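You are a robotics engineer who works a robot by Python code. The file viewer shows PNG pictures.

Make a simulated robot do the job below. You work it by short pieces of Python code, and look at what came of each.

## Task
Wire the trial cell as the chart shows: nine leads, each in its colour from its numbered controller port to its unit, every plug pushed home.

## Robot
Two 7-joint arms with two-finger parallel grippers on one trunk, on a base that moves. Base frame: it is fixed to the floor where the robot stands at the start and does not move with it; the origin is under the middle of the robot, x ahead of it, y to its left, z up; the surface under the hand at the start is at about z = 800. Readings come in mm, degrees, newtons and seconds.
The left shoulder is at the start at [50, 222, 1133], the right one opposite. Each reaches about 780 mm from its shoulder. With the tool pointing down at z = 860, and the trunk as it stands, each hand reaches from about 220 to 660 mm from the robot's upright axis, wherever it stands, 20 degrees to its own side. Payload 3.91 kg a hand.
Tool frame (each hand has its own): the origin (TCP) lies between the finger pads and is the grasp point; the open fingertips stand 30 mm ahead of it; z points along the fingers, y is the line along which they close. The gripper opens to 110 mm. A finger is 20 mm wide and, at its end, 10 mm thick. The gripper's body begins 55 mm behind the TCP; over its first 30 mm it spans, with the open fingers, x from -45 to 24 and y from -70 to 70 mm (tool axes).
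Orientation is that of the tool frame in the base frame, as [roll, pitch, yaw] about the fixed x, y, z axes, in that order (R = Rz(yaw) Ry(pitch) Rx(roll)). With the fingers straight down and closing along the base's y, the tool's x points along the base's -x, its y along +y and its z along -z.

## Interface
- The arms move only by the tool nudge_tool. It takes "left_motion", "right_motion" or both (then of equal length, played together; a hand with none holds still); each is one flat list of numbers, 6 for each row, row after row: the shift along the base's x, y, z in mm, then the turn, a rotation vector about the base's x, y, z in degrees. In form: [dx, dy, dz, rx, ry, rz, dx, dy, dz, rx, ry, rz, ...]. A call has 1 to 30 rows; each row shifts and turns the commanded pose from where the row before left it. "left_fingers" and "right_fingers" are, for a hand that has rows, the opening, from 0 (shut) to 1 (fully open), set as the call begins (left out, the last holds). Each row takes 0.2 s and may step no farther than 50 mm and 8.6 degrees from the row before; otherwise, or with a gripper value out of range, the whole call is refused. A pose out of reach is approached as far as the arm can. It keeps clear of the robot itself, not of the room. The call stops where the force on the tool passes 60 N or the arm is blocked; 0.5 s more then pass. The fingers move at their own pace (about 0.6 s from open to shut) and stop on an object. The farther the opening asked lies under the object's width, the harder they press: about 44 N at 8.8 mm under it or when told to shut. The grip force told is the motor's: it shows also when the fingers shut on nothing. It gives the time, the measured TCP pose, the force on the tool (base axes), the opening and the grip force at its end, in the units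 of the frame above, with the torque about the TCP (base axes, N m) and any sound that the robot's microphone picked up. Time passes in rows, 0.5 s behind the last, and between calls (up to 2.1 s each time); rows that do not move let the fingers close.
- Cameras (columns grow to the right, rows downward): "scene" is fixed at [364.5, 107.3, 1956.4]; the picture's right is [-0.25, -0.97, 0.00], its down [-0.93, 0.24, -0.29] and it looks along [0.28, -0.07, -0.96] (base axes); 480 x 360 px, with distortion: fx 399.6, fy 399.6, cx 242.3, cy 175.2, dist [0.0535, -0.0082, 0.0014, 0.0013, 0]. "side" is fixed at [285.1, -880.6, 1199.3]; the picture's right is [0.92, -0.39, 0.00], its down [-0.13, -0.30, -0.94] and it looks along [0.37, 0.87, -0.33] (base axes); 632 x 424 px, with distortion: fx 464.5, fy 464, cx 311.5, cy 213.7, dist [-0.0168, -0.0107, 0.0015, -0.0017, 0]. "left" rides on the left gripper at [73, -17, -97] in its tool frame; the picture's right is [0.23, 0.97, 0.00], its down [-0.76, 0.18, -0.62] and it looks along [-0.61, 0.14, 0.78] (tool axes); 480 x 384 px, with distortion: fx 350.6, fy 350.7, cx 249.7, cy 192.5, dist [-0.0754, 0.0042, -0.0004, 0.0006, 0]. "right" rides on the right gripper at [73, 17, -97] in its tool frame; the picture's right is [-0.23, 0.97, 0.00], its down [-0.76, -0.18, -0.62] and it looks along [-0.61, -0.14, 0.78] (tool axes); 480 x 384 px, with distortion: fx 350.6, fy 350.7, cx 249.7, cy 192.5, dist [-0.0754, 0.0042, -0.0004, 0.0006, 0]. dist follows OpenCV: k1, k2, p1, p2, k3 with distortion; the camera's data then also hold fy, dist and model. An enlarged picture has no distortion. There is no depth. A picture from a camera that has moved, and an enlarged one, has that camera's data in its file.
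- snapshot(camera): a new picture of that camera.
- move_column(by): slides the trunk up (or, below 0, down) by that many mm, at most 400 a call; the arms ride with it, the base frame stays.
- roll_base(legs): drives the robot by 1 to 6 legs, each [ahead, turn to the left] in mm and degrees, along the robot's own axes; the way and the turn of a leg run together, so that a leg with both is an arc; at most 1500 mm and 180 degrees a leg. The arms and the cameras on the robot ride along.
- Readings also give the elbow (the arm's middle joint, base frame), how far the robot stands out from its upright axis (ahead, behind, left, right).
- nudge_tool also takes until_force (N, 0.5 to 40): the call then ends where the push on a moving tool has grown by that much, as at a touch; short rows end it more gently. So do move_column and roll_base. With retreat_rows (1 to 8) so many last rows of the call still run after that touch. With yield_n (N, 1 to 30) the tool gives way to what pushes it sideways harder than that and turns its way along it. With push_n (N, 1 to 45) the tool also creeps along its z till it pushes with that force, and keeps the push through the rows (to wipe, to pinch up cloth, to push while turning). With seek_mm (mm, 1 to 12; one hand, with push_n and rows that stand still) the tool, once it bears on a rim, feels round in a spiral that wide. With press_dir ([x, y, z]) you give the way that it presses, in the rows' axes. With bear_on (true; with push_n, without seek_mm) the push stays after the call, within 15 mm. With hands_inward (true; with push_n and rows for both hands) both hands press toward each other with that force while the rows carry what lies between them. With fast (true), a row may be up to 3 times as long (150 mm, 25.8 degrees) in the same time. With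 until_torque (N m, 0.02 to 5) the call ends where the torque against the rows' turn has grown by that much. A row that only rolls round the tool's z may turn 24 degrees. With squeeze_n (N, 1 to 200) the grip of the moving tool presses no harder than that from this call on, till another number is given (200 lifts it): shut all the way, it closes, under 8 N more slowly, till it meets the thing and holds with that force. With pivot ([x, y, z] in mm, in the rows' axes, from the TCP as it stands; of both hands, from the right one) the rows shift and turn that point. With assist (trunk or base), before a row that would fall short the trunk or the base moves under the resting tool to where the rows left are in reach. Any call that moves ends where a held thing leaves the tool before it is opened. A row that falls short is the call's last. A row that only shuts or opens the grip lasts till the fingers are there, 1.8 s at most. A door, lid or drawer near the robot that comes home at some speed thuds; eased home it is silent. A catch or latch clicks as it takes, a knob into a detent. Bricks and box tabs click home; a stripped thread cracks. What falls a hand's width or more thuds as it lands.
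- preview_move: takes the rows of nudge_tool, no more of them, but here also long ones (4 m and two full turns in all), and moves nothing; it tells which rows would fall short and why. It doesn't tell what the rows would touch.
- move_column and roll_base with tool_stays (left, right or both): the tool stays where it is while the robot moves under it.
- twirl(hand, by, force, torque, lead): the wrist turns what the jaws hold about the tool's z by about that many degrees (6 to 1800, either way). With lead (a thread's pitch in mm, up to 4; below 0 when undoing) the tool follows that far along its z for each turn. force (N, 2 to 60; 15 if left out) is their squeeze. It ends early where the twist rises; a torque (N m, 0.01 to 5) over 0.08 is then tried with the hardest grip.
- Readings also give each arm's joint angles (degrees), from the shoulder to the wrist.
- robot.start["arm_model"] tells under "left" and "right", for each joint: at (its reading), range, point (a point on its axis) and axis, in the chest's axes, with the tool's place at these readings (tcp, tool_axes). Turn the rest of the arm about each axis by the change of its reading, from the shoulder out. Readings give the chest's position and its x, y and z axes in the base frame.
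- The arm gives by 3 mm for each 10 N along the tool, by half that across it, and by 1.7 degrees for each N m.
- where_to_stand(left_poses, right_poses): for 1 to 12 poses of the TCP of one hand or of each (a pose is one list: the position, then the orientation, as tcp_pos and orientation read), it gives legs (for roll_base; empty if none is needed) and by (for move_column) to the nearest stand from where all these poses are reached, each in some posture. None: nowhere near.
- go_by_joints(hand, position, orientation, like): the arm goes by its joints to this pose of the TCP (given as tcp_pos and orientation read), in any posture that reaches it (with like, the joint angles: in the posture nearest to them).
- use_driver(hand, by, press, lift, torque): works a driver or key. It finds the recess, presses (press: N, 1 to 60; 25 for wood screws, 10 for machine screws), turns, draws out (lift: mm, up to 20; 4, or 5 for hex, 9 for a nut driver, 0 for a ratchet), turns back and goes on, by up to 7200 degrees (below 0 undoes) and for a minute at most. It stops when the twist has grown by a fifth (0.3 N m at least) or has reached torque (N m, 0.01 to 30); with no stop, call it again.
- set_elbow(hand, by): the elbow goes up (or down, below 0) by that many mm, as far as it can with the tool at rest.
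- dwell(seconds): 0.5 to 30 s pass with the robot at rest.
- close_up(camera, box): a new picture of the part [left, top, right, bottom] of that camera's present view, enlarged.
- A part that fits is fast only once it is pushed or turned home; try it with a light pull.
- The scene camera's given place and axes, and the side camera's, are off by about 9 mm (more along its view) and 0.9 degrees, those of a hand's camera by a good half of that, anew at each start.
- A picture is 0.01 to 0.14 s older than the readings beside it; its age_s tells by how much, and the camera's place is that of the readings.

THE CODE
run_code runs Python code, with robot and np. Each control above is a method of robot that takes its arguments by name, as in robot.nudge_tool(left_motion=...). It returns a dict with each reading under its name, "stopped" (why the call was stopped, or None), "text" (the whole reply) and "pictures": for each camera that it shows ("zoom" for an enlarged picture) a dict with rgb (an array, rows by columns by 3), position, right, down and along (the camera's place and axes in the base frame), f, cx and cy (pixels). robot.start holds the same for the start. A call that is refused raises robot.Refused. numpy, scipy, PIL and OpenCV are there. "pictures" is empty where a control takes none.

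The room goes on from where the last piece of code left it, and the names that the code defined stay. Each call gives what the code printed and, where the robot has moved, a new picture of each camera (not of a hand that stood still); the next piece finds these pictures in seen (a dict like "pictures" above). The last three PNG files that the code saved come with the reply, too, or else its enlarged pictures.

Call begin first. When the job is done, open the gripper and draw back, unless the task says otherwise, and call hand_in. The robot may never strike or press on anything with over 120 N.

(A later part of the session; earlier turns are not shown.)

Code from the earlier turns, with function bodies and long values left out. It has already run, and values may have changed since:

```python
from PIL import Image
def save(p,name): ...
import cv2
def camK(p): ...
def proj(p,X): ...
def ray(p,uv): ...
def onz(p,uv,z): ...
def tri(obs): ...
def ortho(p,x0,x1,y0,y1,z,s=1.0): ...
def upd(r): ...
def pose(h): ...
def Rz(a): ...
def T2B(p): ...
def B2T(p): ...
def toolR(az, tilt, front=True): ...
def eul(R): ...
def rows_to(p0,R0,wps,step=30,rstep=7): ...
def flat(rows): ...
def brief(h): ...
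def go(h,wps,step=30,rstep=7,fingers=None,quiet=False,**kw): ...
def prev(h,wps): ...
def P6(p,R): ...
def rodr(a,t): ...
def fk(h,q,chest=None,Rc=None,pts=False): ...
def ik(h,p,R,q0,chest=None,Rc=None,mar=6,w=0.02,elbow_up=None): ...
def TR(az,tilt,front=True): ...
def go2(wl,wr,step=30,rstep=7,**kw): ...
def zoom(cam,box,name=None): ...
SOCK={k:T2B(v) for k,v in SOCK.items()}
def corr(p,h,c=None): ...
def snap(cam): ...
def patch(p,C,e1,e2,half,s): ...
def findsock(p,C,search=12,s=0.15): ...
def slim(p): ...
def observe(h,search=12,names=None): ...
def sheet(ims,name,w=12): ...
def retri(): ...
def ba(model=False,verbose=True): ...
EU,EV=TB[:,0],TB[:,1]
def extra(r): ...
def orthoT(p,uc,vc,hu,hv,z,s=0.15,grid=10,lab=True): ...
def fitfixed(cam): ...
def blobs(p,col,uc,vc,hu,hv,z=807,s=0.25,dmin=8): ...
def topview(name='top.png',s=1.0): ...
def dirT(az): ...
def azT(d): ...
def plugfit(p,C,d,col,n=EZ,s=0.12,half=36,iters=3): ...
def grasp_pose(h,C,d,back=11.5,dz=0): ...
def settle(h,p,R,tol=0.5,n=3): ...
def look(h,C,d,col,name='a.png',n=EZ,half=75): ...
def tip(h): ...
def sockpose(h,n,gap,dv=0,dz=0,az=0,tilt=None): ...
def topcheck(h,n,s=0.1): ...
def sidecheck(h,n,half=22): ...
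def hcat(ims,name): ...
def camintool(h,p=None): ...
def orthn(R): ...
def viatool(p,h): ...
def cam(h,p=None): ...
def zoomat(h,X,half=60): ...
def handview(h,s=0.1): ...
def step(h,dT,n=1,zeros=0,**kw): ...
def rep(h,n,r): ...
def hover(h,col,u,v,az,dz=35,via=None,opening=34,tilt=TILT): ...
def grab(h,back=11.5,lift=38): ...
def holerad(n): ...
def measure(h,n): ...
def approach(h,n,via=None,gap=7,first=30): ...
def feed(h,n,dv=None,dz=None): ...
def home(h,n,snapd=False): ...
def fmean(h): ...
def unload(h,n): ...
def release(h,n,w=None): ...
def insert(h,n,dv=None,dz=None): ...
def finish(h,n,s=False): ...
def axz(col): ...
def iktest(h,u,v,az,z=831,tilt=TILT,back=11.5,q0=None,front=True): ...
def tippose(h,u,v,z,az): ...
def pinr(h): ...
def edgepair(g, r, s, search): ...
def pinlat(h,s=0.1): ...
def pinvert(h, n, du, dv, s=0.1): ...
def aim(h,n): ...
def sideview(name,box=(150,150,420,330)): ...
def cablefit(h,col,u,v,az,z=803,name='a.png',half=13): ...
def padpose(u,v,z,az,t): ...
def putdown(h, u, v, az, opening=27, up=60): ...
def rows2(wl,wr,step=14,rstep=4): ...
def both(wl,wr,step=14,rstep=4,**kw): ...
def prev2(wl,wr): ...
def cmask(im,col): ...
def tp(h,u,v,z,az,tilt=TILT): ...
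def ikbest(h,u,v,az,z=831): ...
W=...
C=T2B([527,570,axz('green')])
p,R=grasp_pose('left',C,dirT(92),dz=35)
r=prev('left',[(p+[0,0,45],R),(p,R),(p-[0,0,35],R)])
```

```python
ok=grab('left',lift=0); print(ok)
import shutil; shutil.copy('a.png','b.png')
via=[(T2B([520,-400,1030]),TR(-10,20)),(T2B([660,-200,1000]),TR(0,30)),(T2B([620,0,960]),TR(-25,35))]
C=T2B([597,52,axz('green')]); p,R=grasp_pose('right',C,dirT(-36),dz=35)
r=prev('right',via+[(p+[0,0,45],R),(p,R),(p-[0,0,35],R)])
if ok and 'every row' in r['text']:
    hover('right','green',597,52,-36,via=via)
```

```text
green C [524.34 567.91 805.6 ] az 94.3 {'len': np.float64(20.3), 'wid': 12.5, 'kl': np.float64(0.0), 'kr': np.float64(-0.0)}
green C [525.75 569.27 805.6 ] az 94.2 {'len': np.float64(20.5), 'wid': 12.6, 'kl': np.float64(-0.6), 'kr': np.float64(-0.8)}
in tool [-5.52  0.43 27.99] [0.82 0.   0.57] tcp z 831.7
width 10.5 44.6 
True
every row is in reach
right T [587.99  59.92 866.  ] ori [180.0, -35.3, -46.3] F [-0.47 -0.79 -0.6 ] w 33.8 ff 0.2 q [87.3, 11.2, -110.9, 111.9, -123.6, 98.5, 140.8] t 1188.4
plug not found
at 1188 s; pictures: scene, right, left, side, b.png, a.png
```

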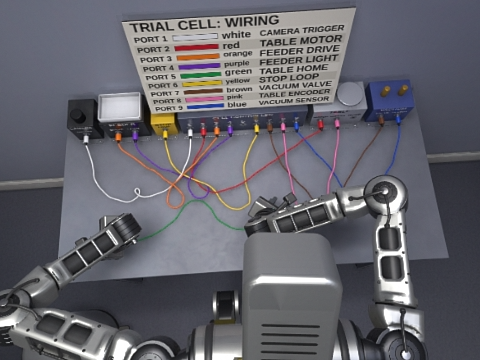

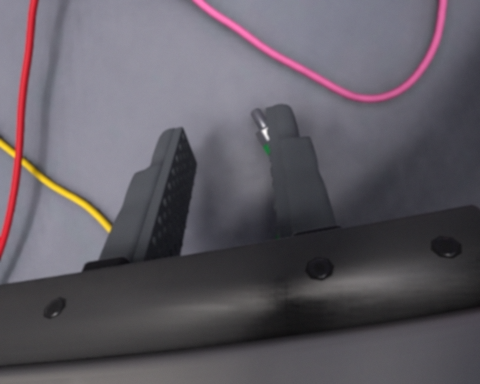

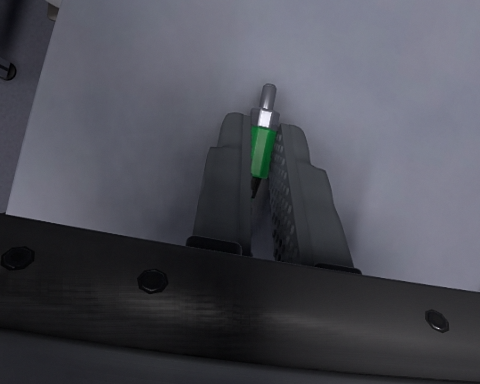

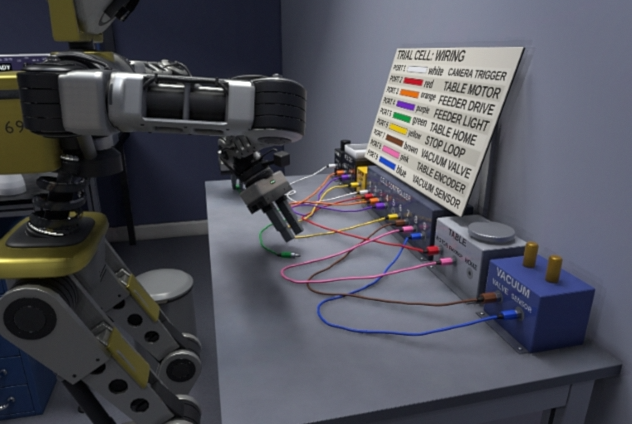

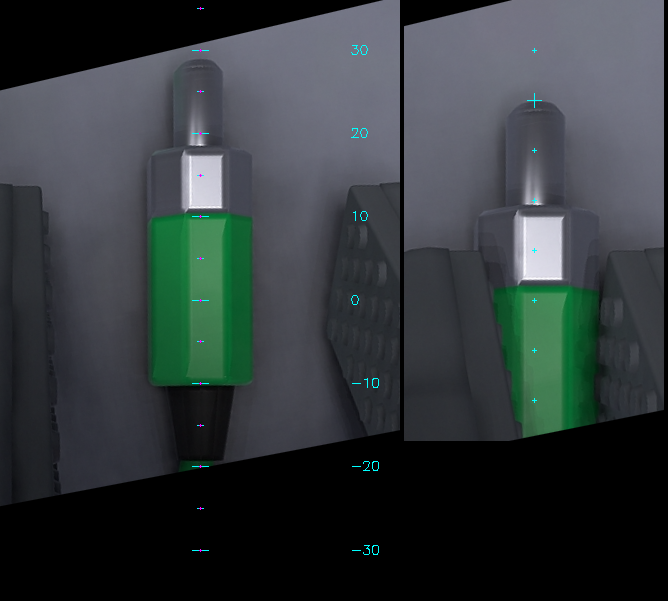

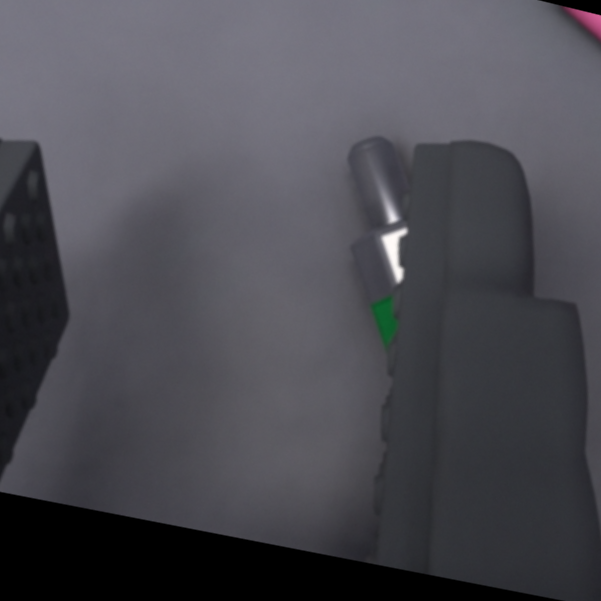

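```python
hover('right','green',582,45,-20)
topview('t.png')
```

```text
right T [571.29  48.05 866.8 ] ori [-179.6, -34.8, -30.3] F [ 0.34 -0.75  0.7 ] w 33.8 ff 0.0 q [89.5, 17.0, -115.8, 122.6, -132.0, 91.5, 133.0] t 1190.4
green C [580.11  42.26 805.6 ] az -16.6 {'len': np.float64(20.8), 'wid': 12.5, 'kl': np.float64(0.0), 'kr': np.float64(0.4)}
at 1190 s; pictures: scene, right, side, a.png, t.png
```

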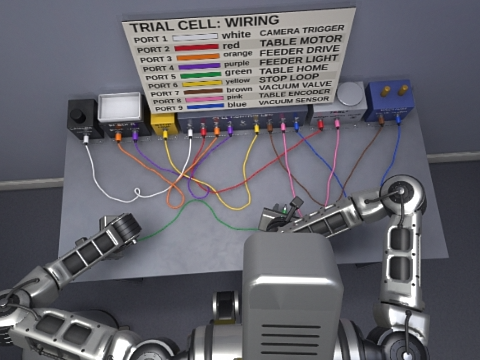

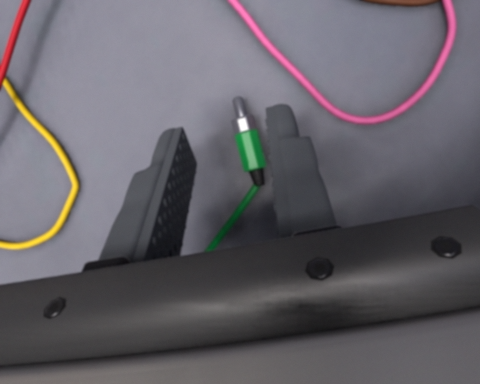

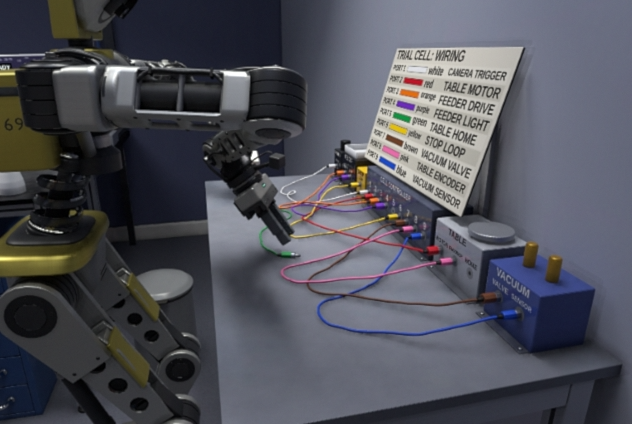

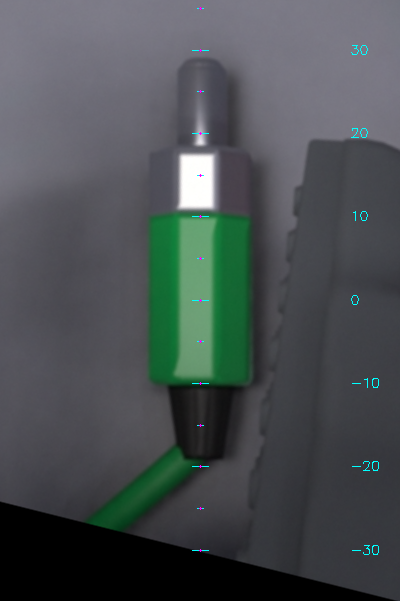

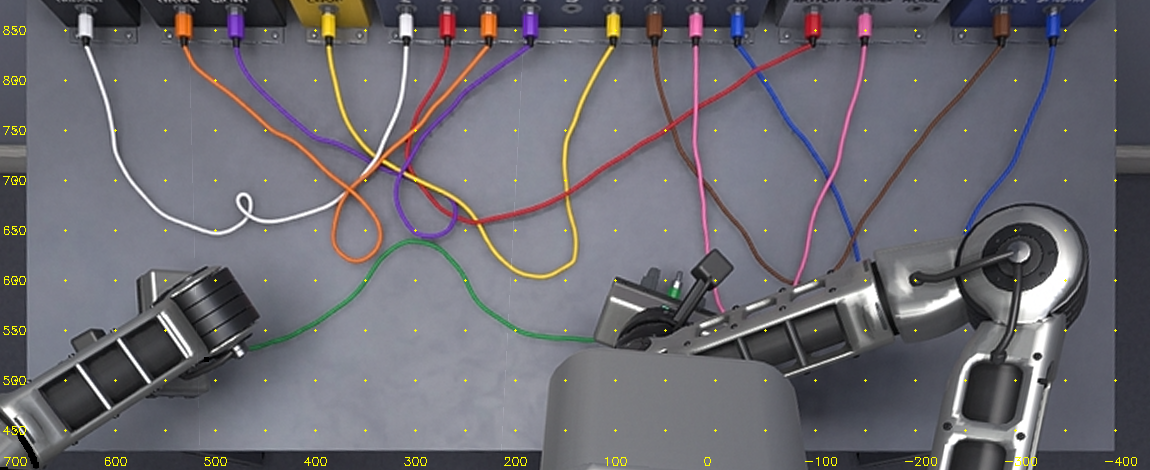

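```python
ok=grab('right',lift=0); print(ok)
if ok:
    wl=[tp('left',525,590,880,92),tp('left',570,500,980,60),tp('left',640,330,1060,20),tp('left',690,190,1060,0)]
    wr=[tp('right',606,34,880,-16),tp('right',630,0,980,-10),tp('right',680,-100,1060,0),tp('right',720,-189,1040,0)]
    prev2(wl,wr)
```

```text
green C [581.61  42.87 805.6 ] az -16.6 {'len': np.float64(20.8), 'wid': 12.6, 'kl': np.float64(0.0), 'kr': np.float64(0.0)}
green C [580.67  43.09 805.6 ] az -16.6 {'len': np.float64(20.6), 'wid': 12.6, 'kl': np.float64(0.7), 'kr': np.float64(0.4)}
in tool [-4.97 -0.52 26.57] [ 0.82 -0.01  0.57] tcp z 830.2
width 10.7 44.1 
True
every row is in reach
at 1194 s; pictures: scene, right, side, a.png
```

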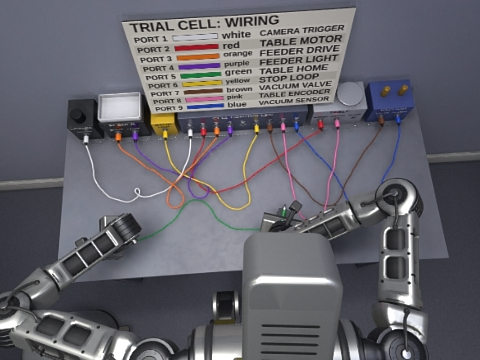

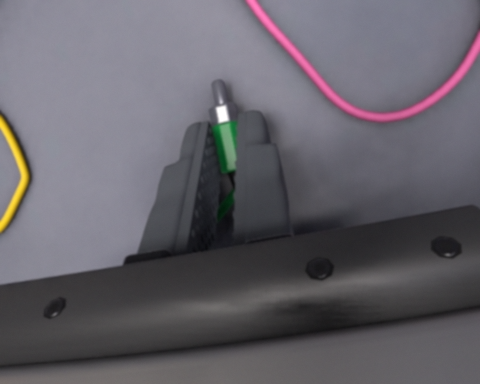

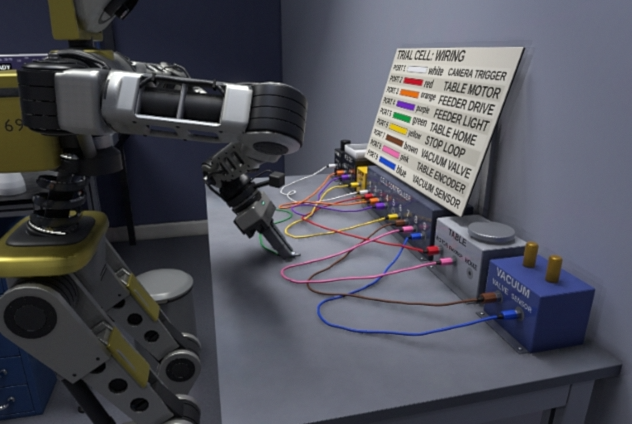

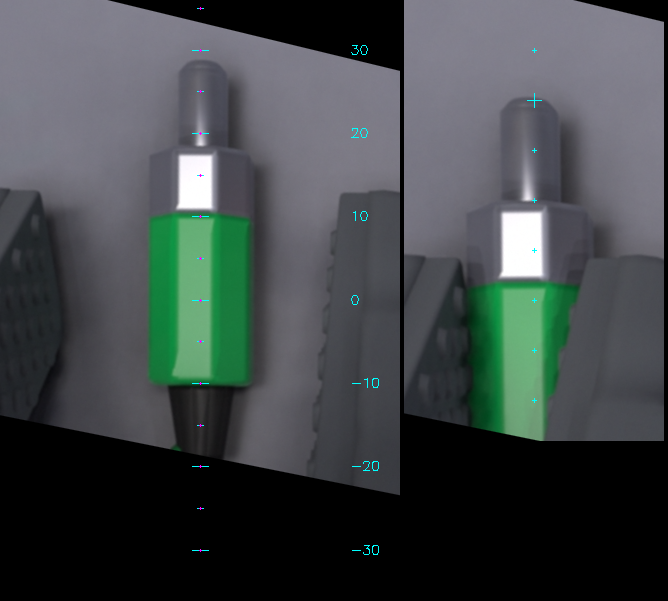

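```python
wl=[tp('left',522,615,860,92),tp('left',545,570,960,75)]
wr=[tp('right',606,15,860,-16),tp('right',620,-20,960,-12)]
if prev2(wl,wr):
    both(wl,wr,until_force=3)
```

```text
every row is in reach
left T [535.13 530.76 987.  ] ori [179.9, -34.6, 65.2] F [ 0.15 -0.28 -0.2 ] w 10.5 ff 43.8 q [100.3, 83.1, -100.6, 133.0, -118.5, 108.2, 121.1] t 1201.2
right T [581.26 -12.23 982.9 ] ori [-179.8, -34.6, -22.2] F [0.65 0.32 0.2 ] w 10.7 ff 43.8 q [107.3, 37.7, -107.6, 136.1, -118.1, 87.5, 112.2] t 1201.2
at 1201 s; pictures: scene, right, left, side
```

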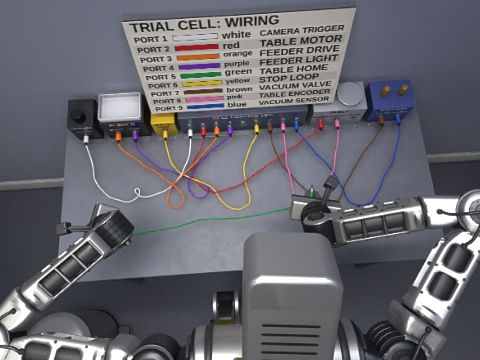

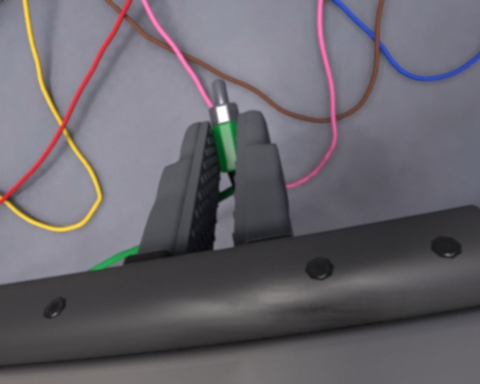

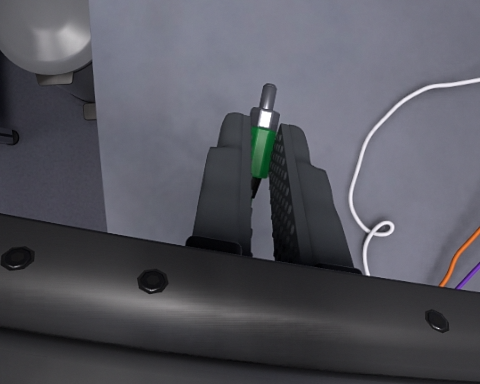

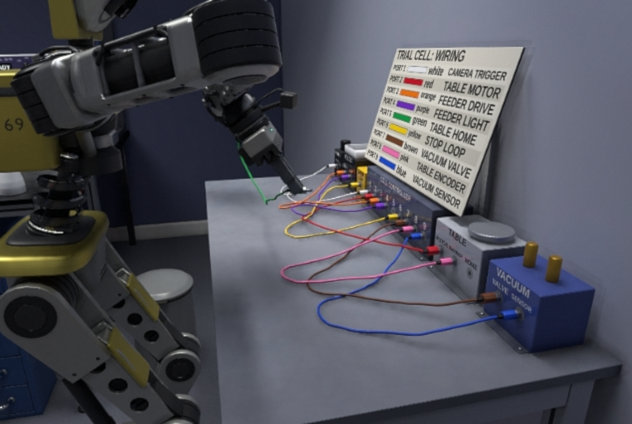

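```python
wl=[tp('left',610,370,1060,30),tp('left',650,170,1070,0),tp('left',670,150,1000,0),tp('left',750,144,930,0)]
wr=[tp('right',650,-120,1060,0),tp('right',660,-200,1070,0),tp('right',670,-195,1000,0),tp('right',760,-189,915,0)]
if prev2(wl,wr):
    both(wl,wr,until_force=4)
```

```text
every row is in reach
left T [708.76 141.82 955.6 ] ori [-179.9, -35.3, -10.2] F [0.12 1.04 0.1 ] w 10.5 ff 43.4 q [94.6, 19.3, -101.2, 100.7, -123.4, 76.6, 88.7] t 1225.9
right T [ 720.05 -191.65  940.5 ] ori [179.5, -35.0, -9.6] F [ 0.08  0.12 -0.2 ] w 10.7 ff 43.9 q [102.7, 63.5, -114.5, 107.1, -117.5, 52.2, 54.5] t 1225.9
at 1226 s; pictures: scene, right, left, side
```

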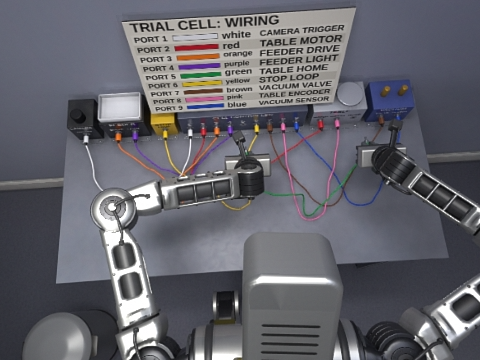

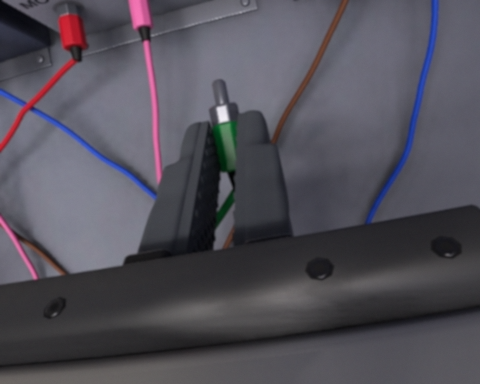

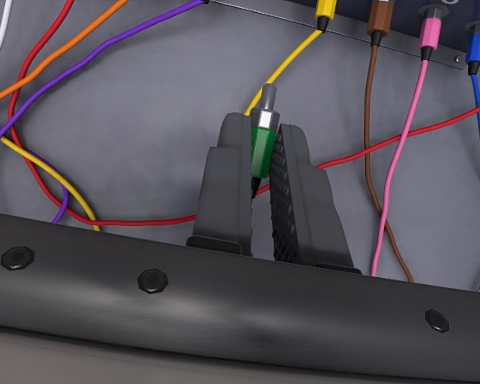

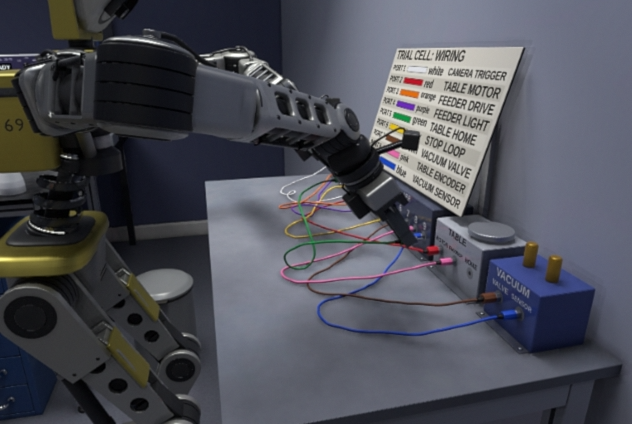

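```python
print(SOCK['home'] if not hasattr(SOCK['home'],'shape') else B2T(SOCK['home']))
res=approach('right','home',via=[tp('right',815,-188.8,870,0)],first=20); print(res)
```

```text
[ 853.5  -188.76  843.21]
right T [ 806.21 -189.12  868.4 ] ori [-179.9, -35.4, -9.9] F [-0.36  0.34  0.3 ] w 10.7 ff 44.2 q [88.9, 47.5, -111.5, 79.7, -114.3, 39.9, 48.0] t 1229.7
pin lateral -0.2 (0.188) tip-sock [-7.16  0.75  0.86] hole at du -0.9 dv 0.6 (0.45) pin height by side -0.5 (0.070) => move v -0.1 z 0.5
(np.float64(-0.14690419142454814), 0.5, np.float64(6.257164997143089))
at 1230 s; pictures: scene, right, side, b.png
```

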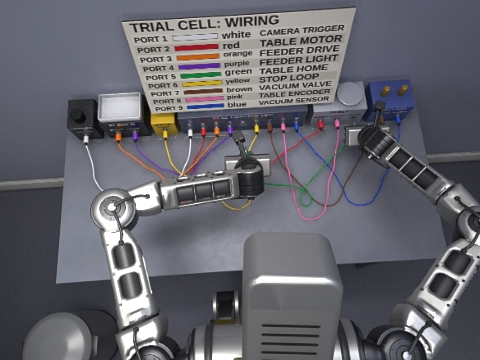

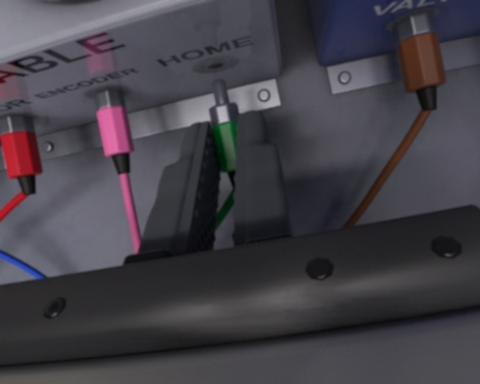

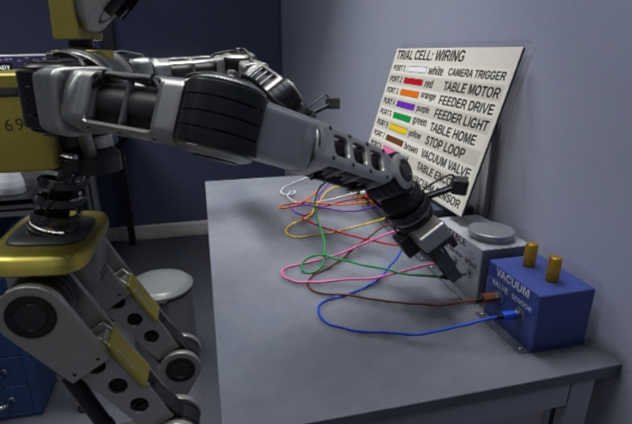

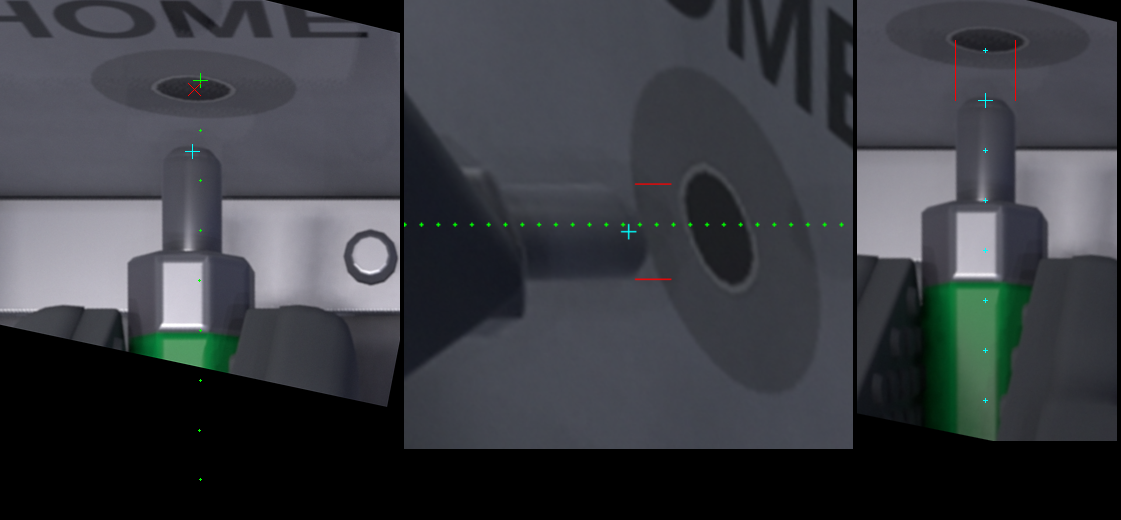

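```python
ok=insert('right','home'); print(ok)
```

```text
tip-sock [-4.27 -0.68  1.06] F [-0.34 -0.36  0.6 ] M [ 0.02 -0.02  0.  ] w 10.7 | 
  tip-sock [ 5.82 -0.88  0.83] F [-1.39 -0.75  0.6 ] M [-0.02  0.03 -0.03] w 10.7 | stopped in row 14 (right hand): the force on the tool changed by as much as was asked; the commanded pose now lies on the row's line, as far along as the tool got
  tip-sock [10.72 -0.25  1.91] F [-3.54 -1.23  2.4 ] M [-0.03  0.09 -0.07] w 10.7 | heard: snap | stopped in row 16 (right hand): the force on the tool changed by as much as was asked; the commanded pose now lies on the row's line, as far along as the tool got
  unloaded [-0.31 -0.34 -0.95]
  pull [ 2.2   0.12 -0.34] tip [10.63 -0.42  1.86] 
  back [ 0.34 -0.08  0.56] 
released home 
True
at 1245 s; pictures: scene, right, side, b.png, c.png
```

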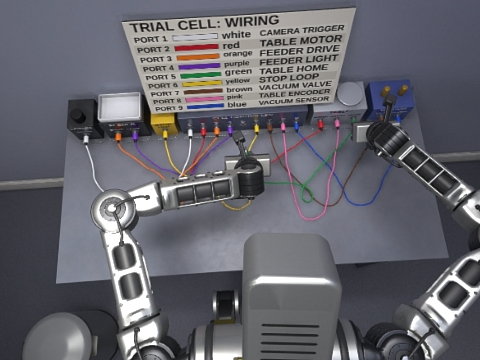

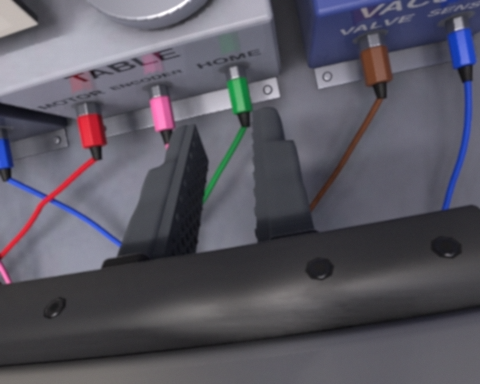

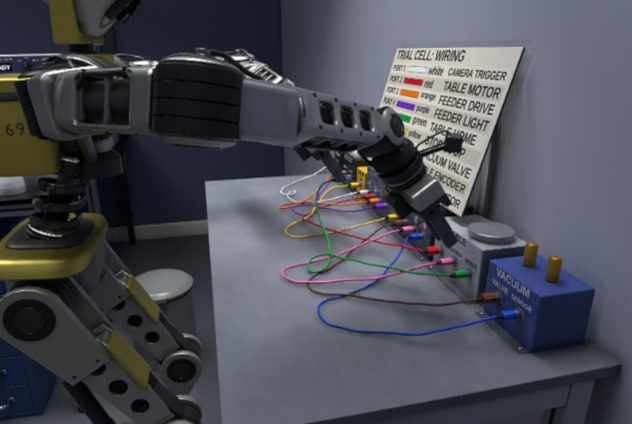

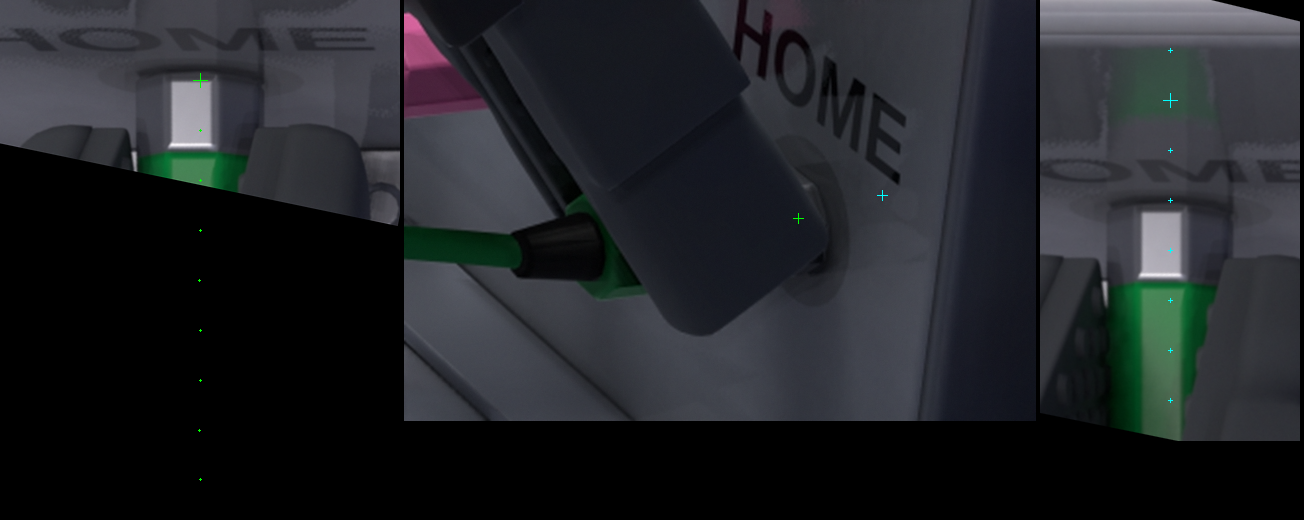

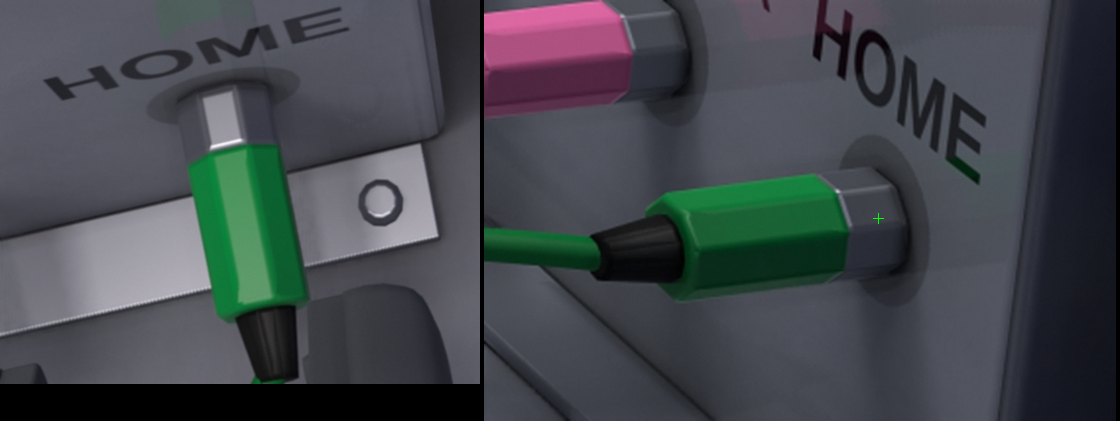

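```python
W=[(T2B([700,-220,1000]),TR(0,30)),(T2B([520,-400,1030]),TR(-10,20)),(T2B([300,-480,1020]),TR(-30,0))]
r=prev('right',W)
if 'every row' in r['text']:
    go('right',W,step=25,rstep=6)
    r=go('left',[tp('left',825,144.1,900,0),tp('left',838,144.1,875,0)],step=10,until_force=4)
    print(r['stopped'])
    hcat([zoomat('side',T2B([820,144,850]),40)['rgb']],'a.png')
```

```text
every row is in reach
right T [ 302.25 -480.29 1017.8 ] ori [179.8, 0.1, -39.6] F [-0.39 -0.07  0.4 ] w 22.7 ff 0.1 q [93.2, 131.6, -81.2, 105.4, -89.3, 101.4, 2.7] t 1250.5
left T [797.72 142.81 901.4 ] ori [-179.9, -35.3, -10.2] F [ 0.2  -0.57 -0.1 ] w 10.5 ff 44.1 q [82.9, 12.5, -99.2, 73.8, -128.4, 64.5, 74.3] t 1255.3
None
at 1255 s; pictures: scene, right, left, side, a.png
```

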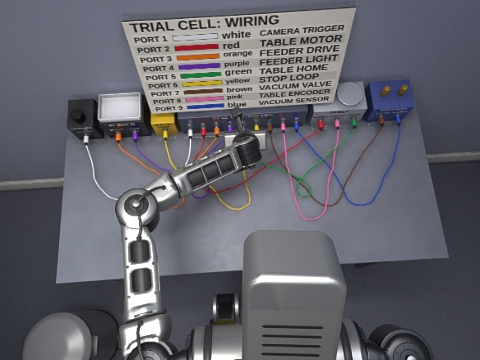

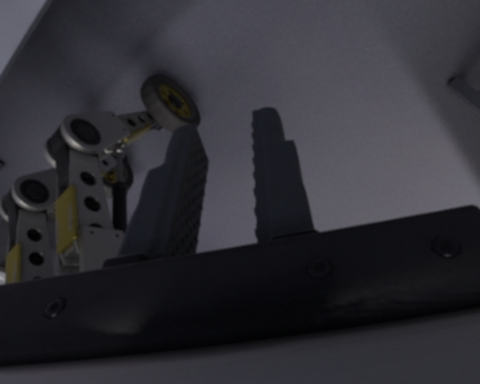

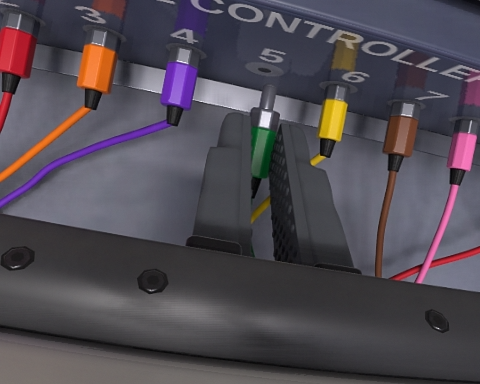

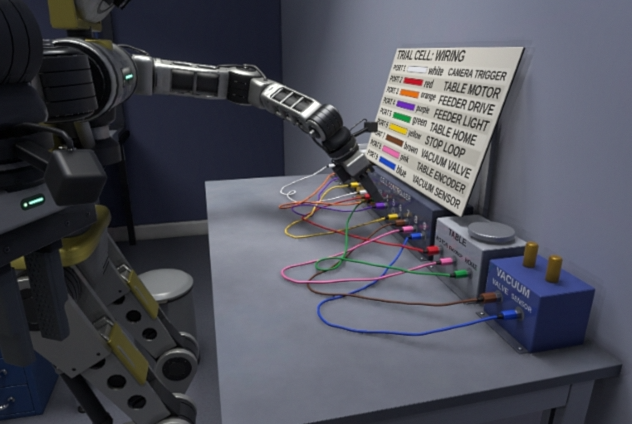

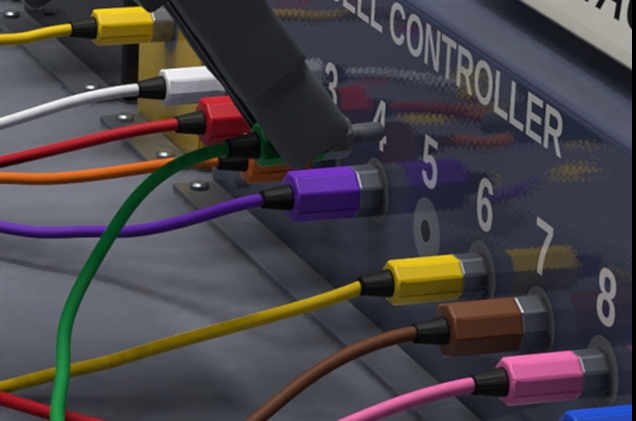

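```python
res=approach('left','p5',first=13); print(res)
```

```text
left T [807.09 143.84 869.8 ] ori [179.6, -35.0, -9.6] F [-0.54  0.21  0.1 ] w 10.5 ff 43.7 q [80.4, 10.6, -99.5, 68.6, -129.2, 61.5, 73.1] t 1257.7
pin lateral 0.2 (0.231) tip-sock [-6.12  0.67  0.5 ] hole at du -1.1 dv 0.8 (0.50) pin height by side 0.3 (0.098) => move v 0.1 z -0.3
(np.float64(0.12520499895927695), -0.30000000000000004, np.float64(5.019238821469241))
at 1258 s; pictures: scene, left, side, b.png
```

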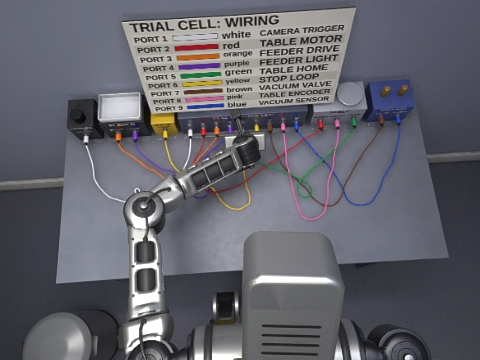

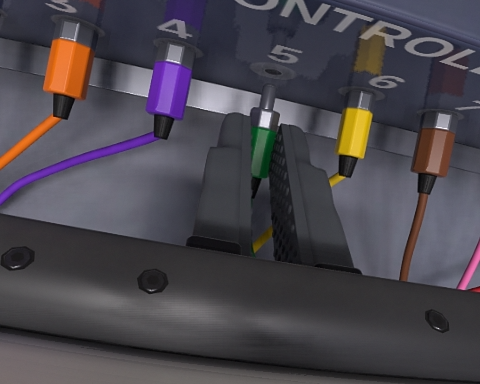

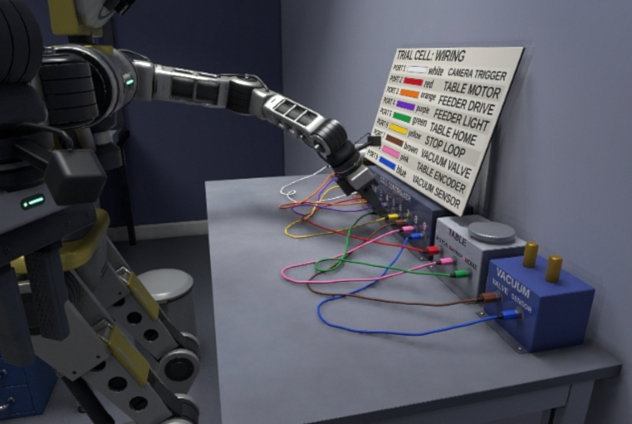

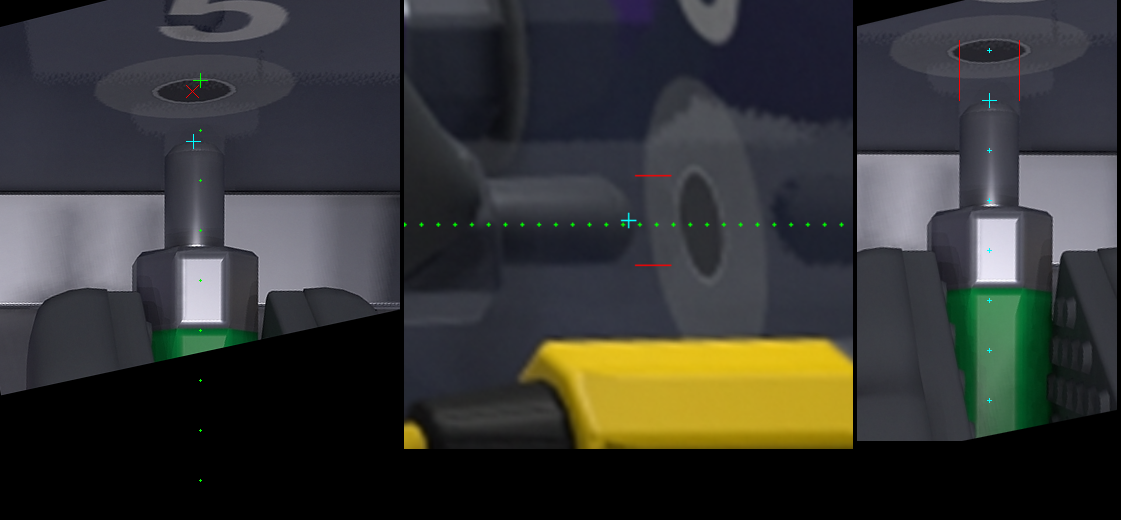

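```python
ok=insert('left','p5'); print(ok)
```

```text
tip-sock [-3.96 -0.38  1.97] F [ 1.02 -0.63 -0.4 ] M [-0.01 -0.01  0.03] w 10.5 | 
  tip-sock [ 6.16 -0.79  1.33] F [-0.93 -0.47 -0.1 ] M [-0.    0.06  0.03] w 10.5 | stopped in row 14 (left hand): the force on the tool changed by as much as was asked; the commanded pose now lies on the row's line, as far along as the tool got
  tip-sock [11.8   0.43  0.91] F [-4.07  1.21  1.8 ] M [-0.    0.12  0.05] w 10.5 | heard: snap | stopped in row 16 (left hand): the force on the tool changed by as much as was asked; the commanded pose now lies on the row's line, as far along as the tool got
  unloaded [-0.73  2.21 -0.63]
  pull [ 2.5   1.87 -2.39] tip [10.46 -0.31  1.27] 
  back [ 0.24  0.95 -2.17] 
released p5 
True
at 1273 s; pictures: scene, left, side, b.png, c.png
```

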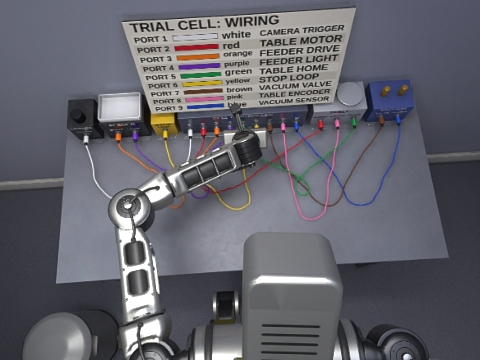

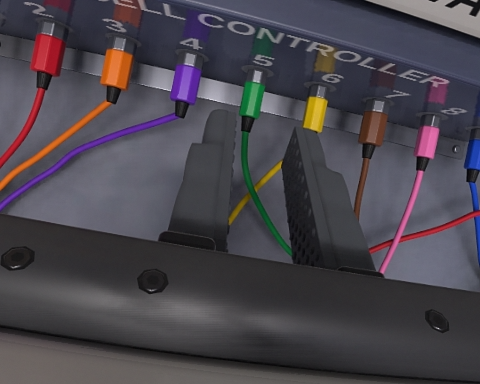

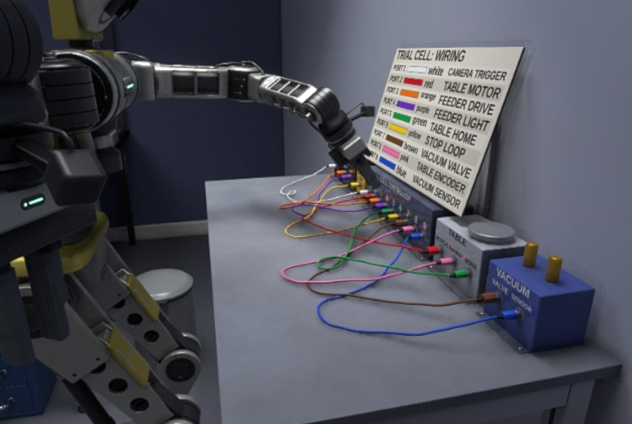

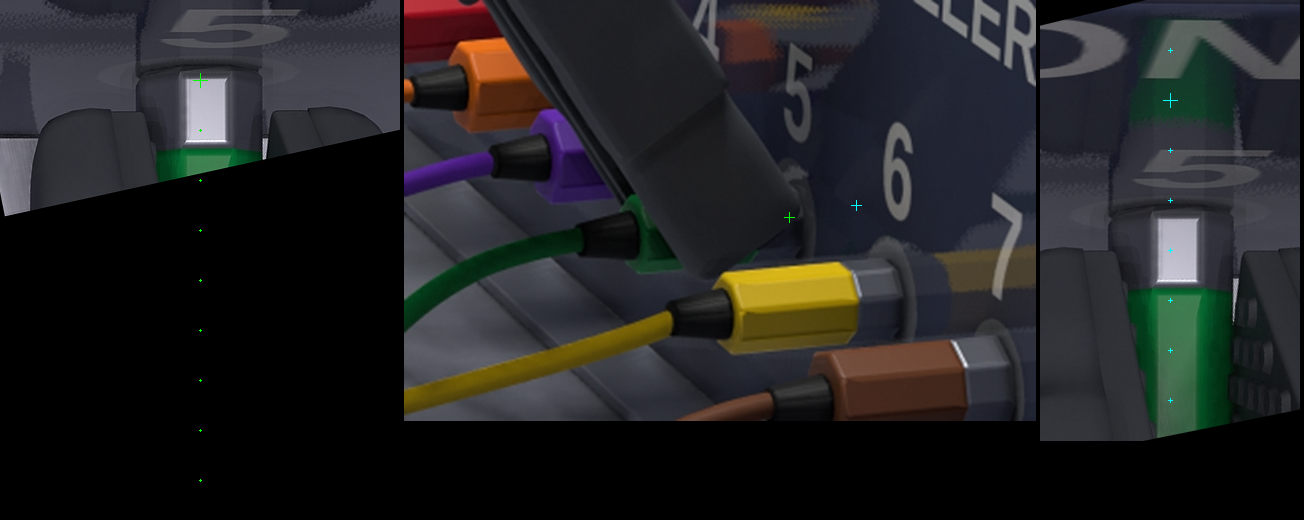

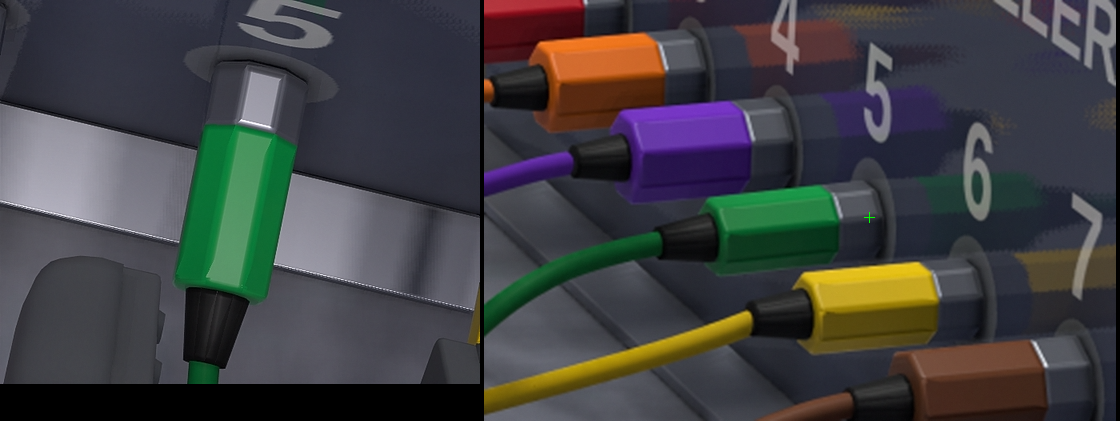

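```python
W=[(T2B([700,200,1010]),TR(0,30)),(T2B([560,450,1030]),TR(-10,20)),(T2B([420,660,1030]),TR(-20,10))]
r=prev('left',W)
if 'every row' in r['text']:
    go('left',W,step=25,rstep=6)
upd(robot.nudge_tool(left_motion=[0]*18,right_motion=[0]*18,left_fingers=1,right_fingers=1))
r=upd(robot.dwell(seconds=5)); print(extra(r)); brief('left'); brief('right')
topview('t.png')
print(list(SOCK))
tiles=[]
for n in sorted(SOCK,key=lambda n:-B2T(SOCK[n])[1]):
    z=zoomat('side',SOCK[n]-8*EU,14 if B2T(SOCK[n])[1]>0 else 20)['rgb']
    im=cv2.resize(z,(240,int(240*z.shape[0]/z.shape[1])),interpolation=cv2.INTER_AREA)[:160]
    t=np.zeros((160,240,3),np.uint8); t[:im.shape[0]]=im
    cv2.putText(t,n,(3,14),0,0.5,(255,255,0),1); tiles.append(t)
Image.fromarray(np.vstack([np.hstack(tiles[i:i+6]) for i in range(0,18,6)])).save('a.png')
z1=zoom('scene',[110,0,370,150])['rgb']; z2=zoom('side',[355,35,535,225])['rgb']
hcat([z1,z2],'b.png')
```

```text
every row is in reach
left T [ 421.93  659.74 1029.2 ] ori [-179.9, -10.2, -30.2] F [-0.17  0.38  0.1 ] w 22.8 ff 0.0 q [97.9, 119.7, -77.9, 111.0, -82.0, 100.0, -27.0] t 1278.9

left T [ 420.45  658.37 1027.7 ] ori [-179.9, -10.1, -30.2] F [ 0.25 -0.26  0.4 ] w 109.6 ff 0.0 q [97.8, 119.7, -77.8, 111.2, -82.0, 100.0, -26.8] t 1285.2
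right T [ 302.45 -480.26 1018.6 ] ori [179.8, 0.0, -39.6] F [-0.77 -0.24  0.6 ] w 109.9 ff 0.1 q [91.5, 130.7, -76.2, 104.5, -87.4, 104.6, 3.0] t 1285.2
['trigger', 'drive', 'light', 'stop', 'motor', 'encoder', 'home', 'valve', 'sensor', 'p1', 'p2', 'p3', 'p4', 'p5', 'p6', 'p7', 'p8', 'p9']
at 1285 s; pictures: scene, right, left, side, t.png, a.png, b.png
```

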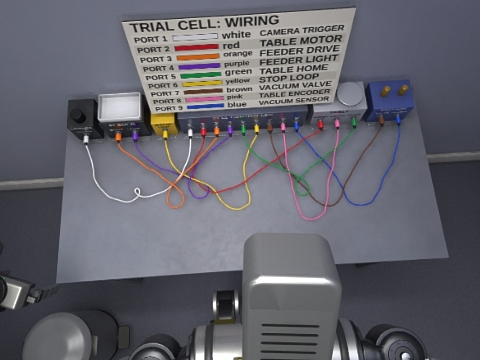

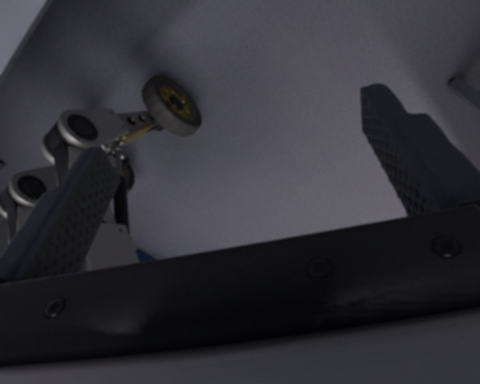

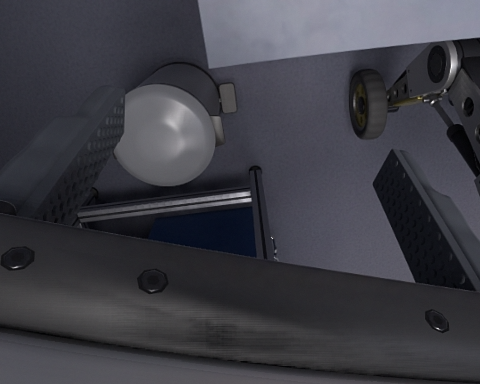

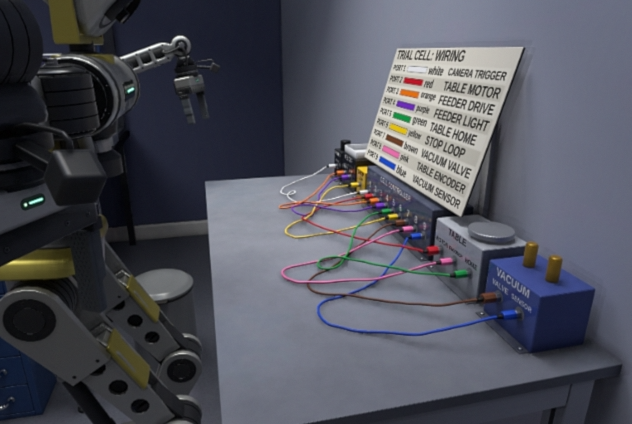

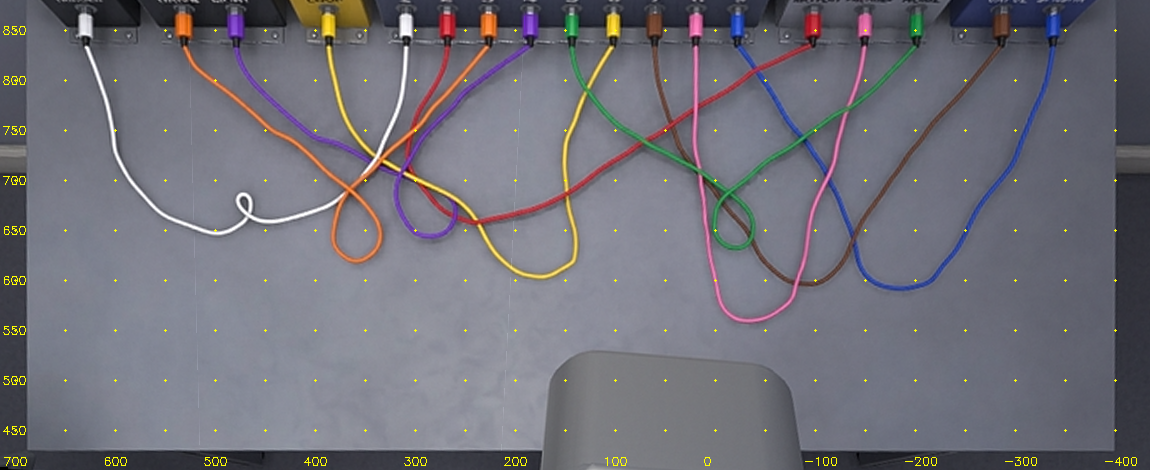

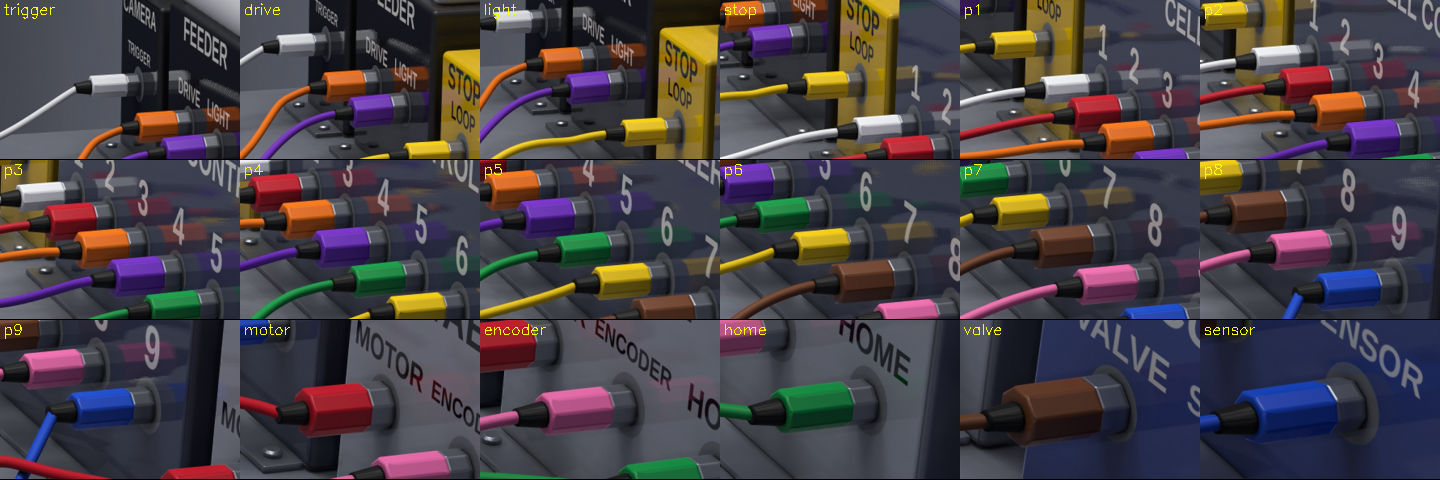

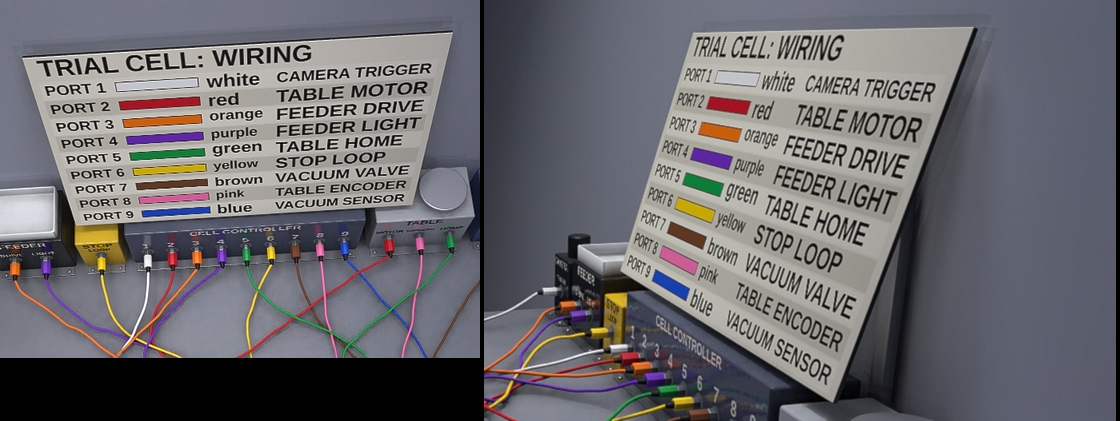

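Request:
hand_in()

```text
Handed in.
```

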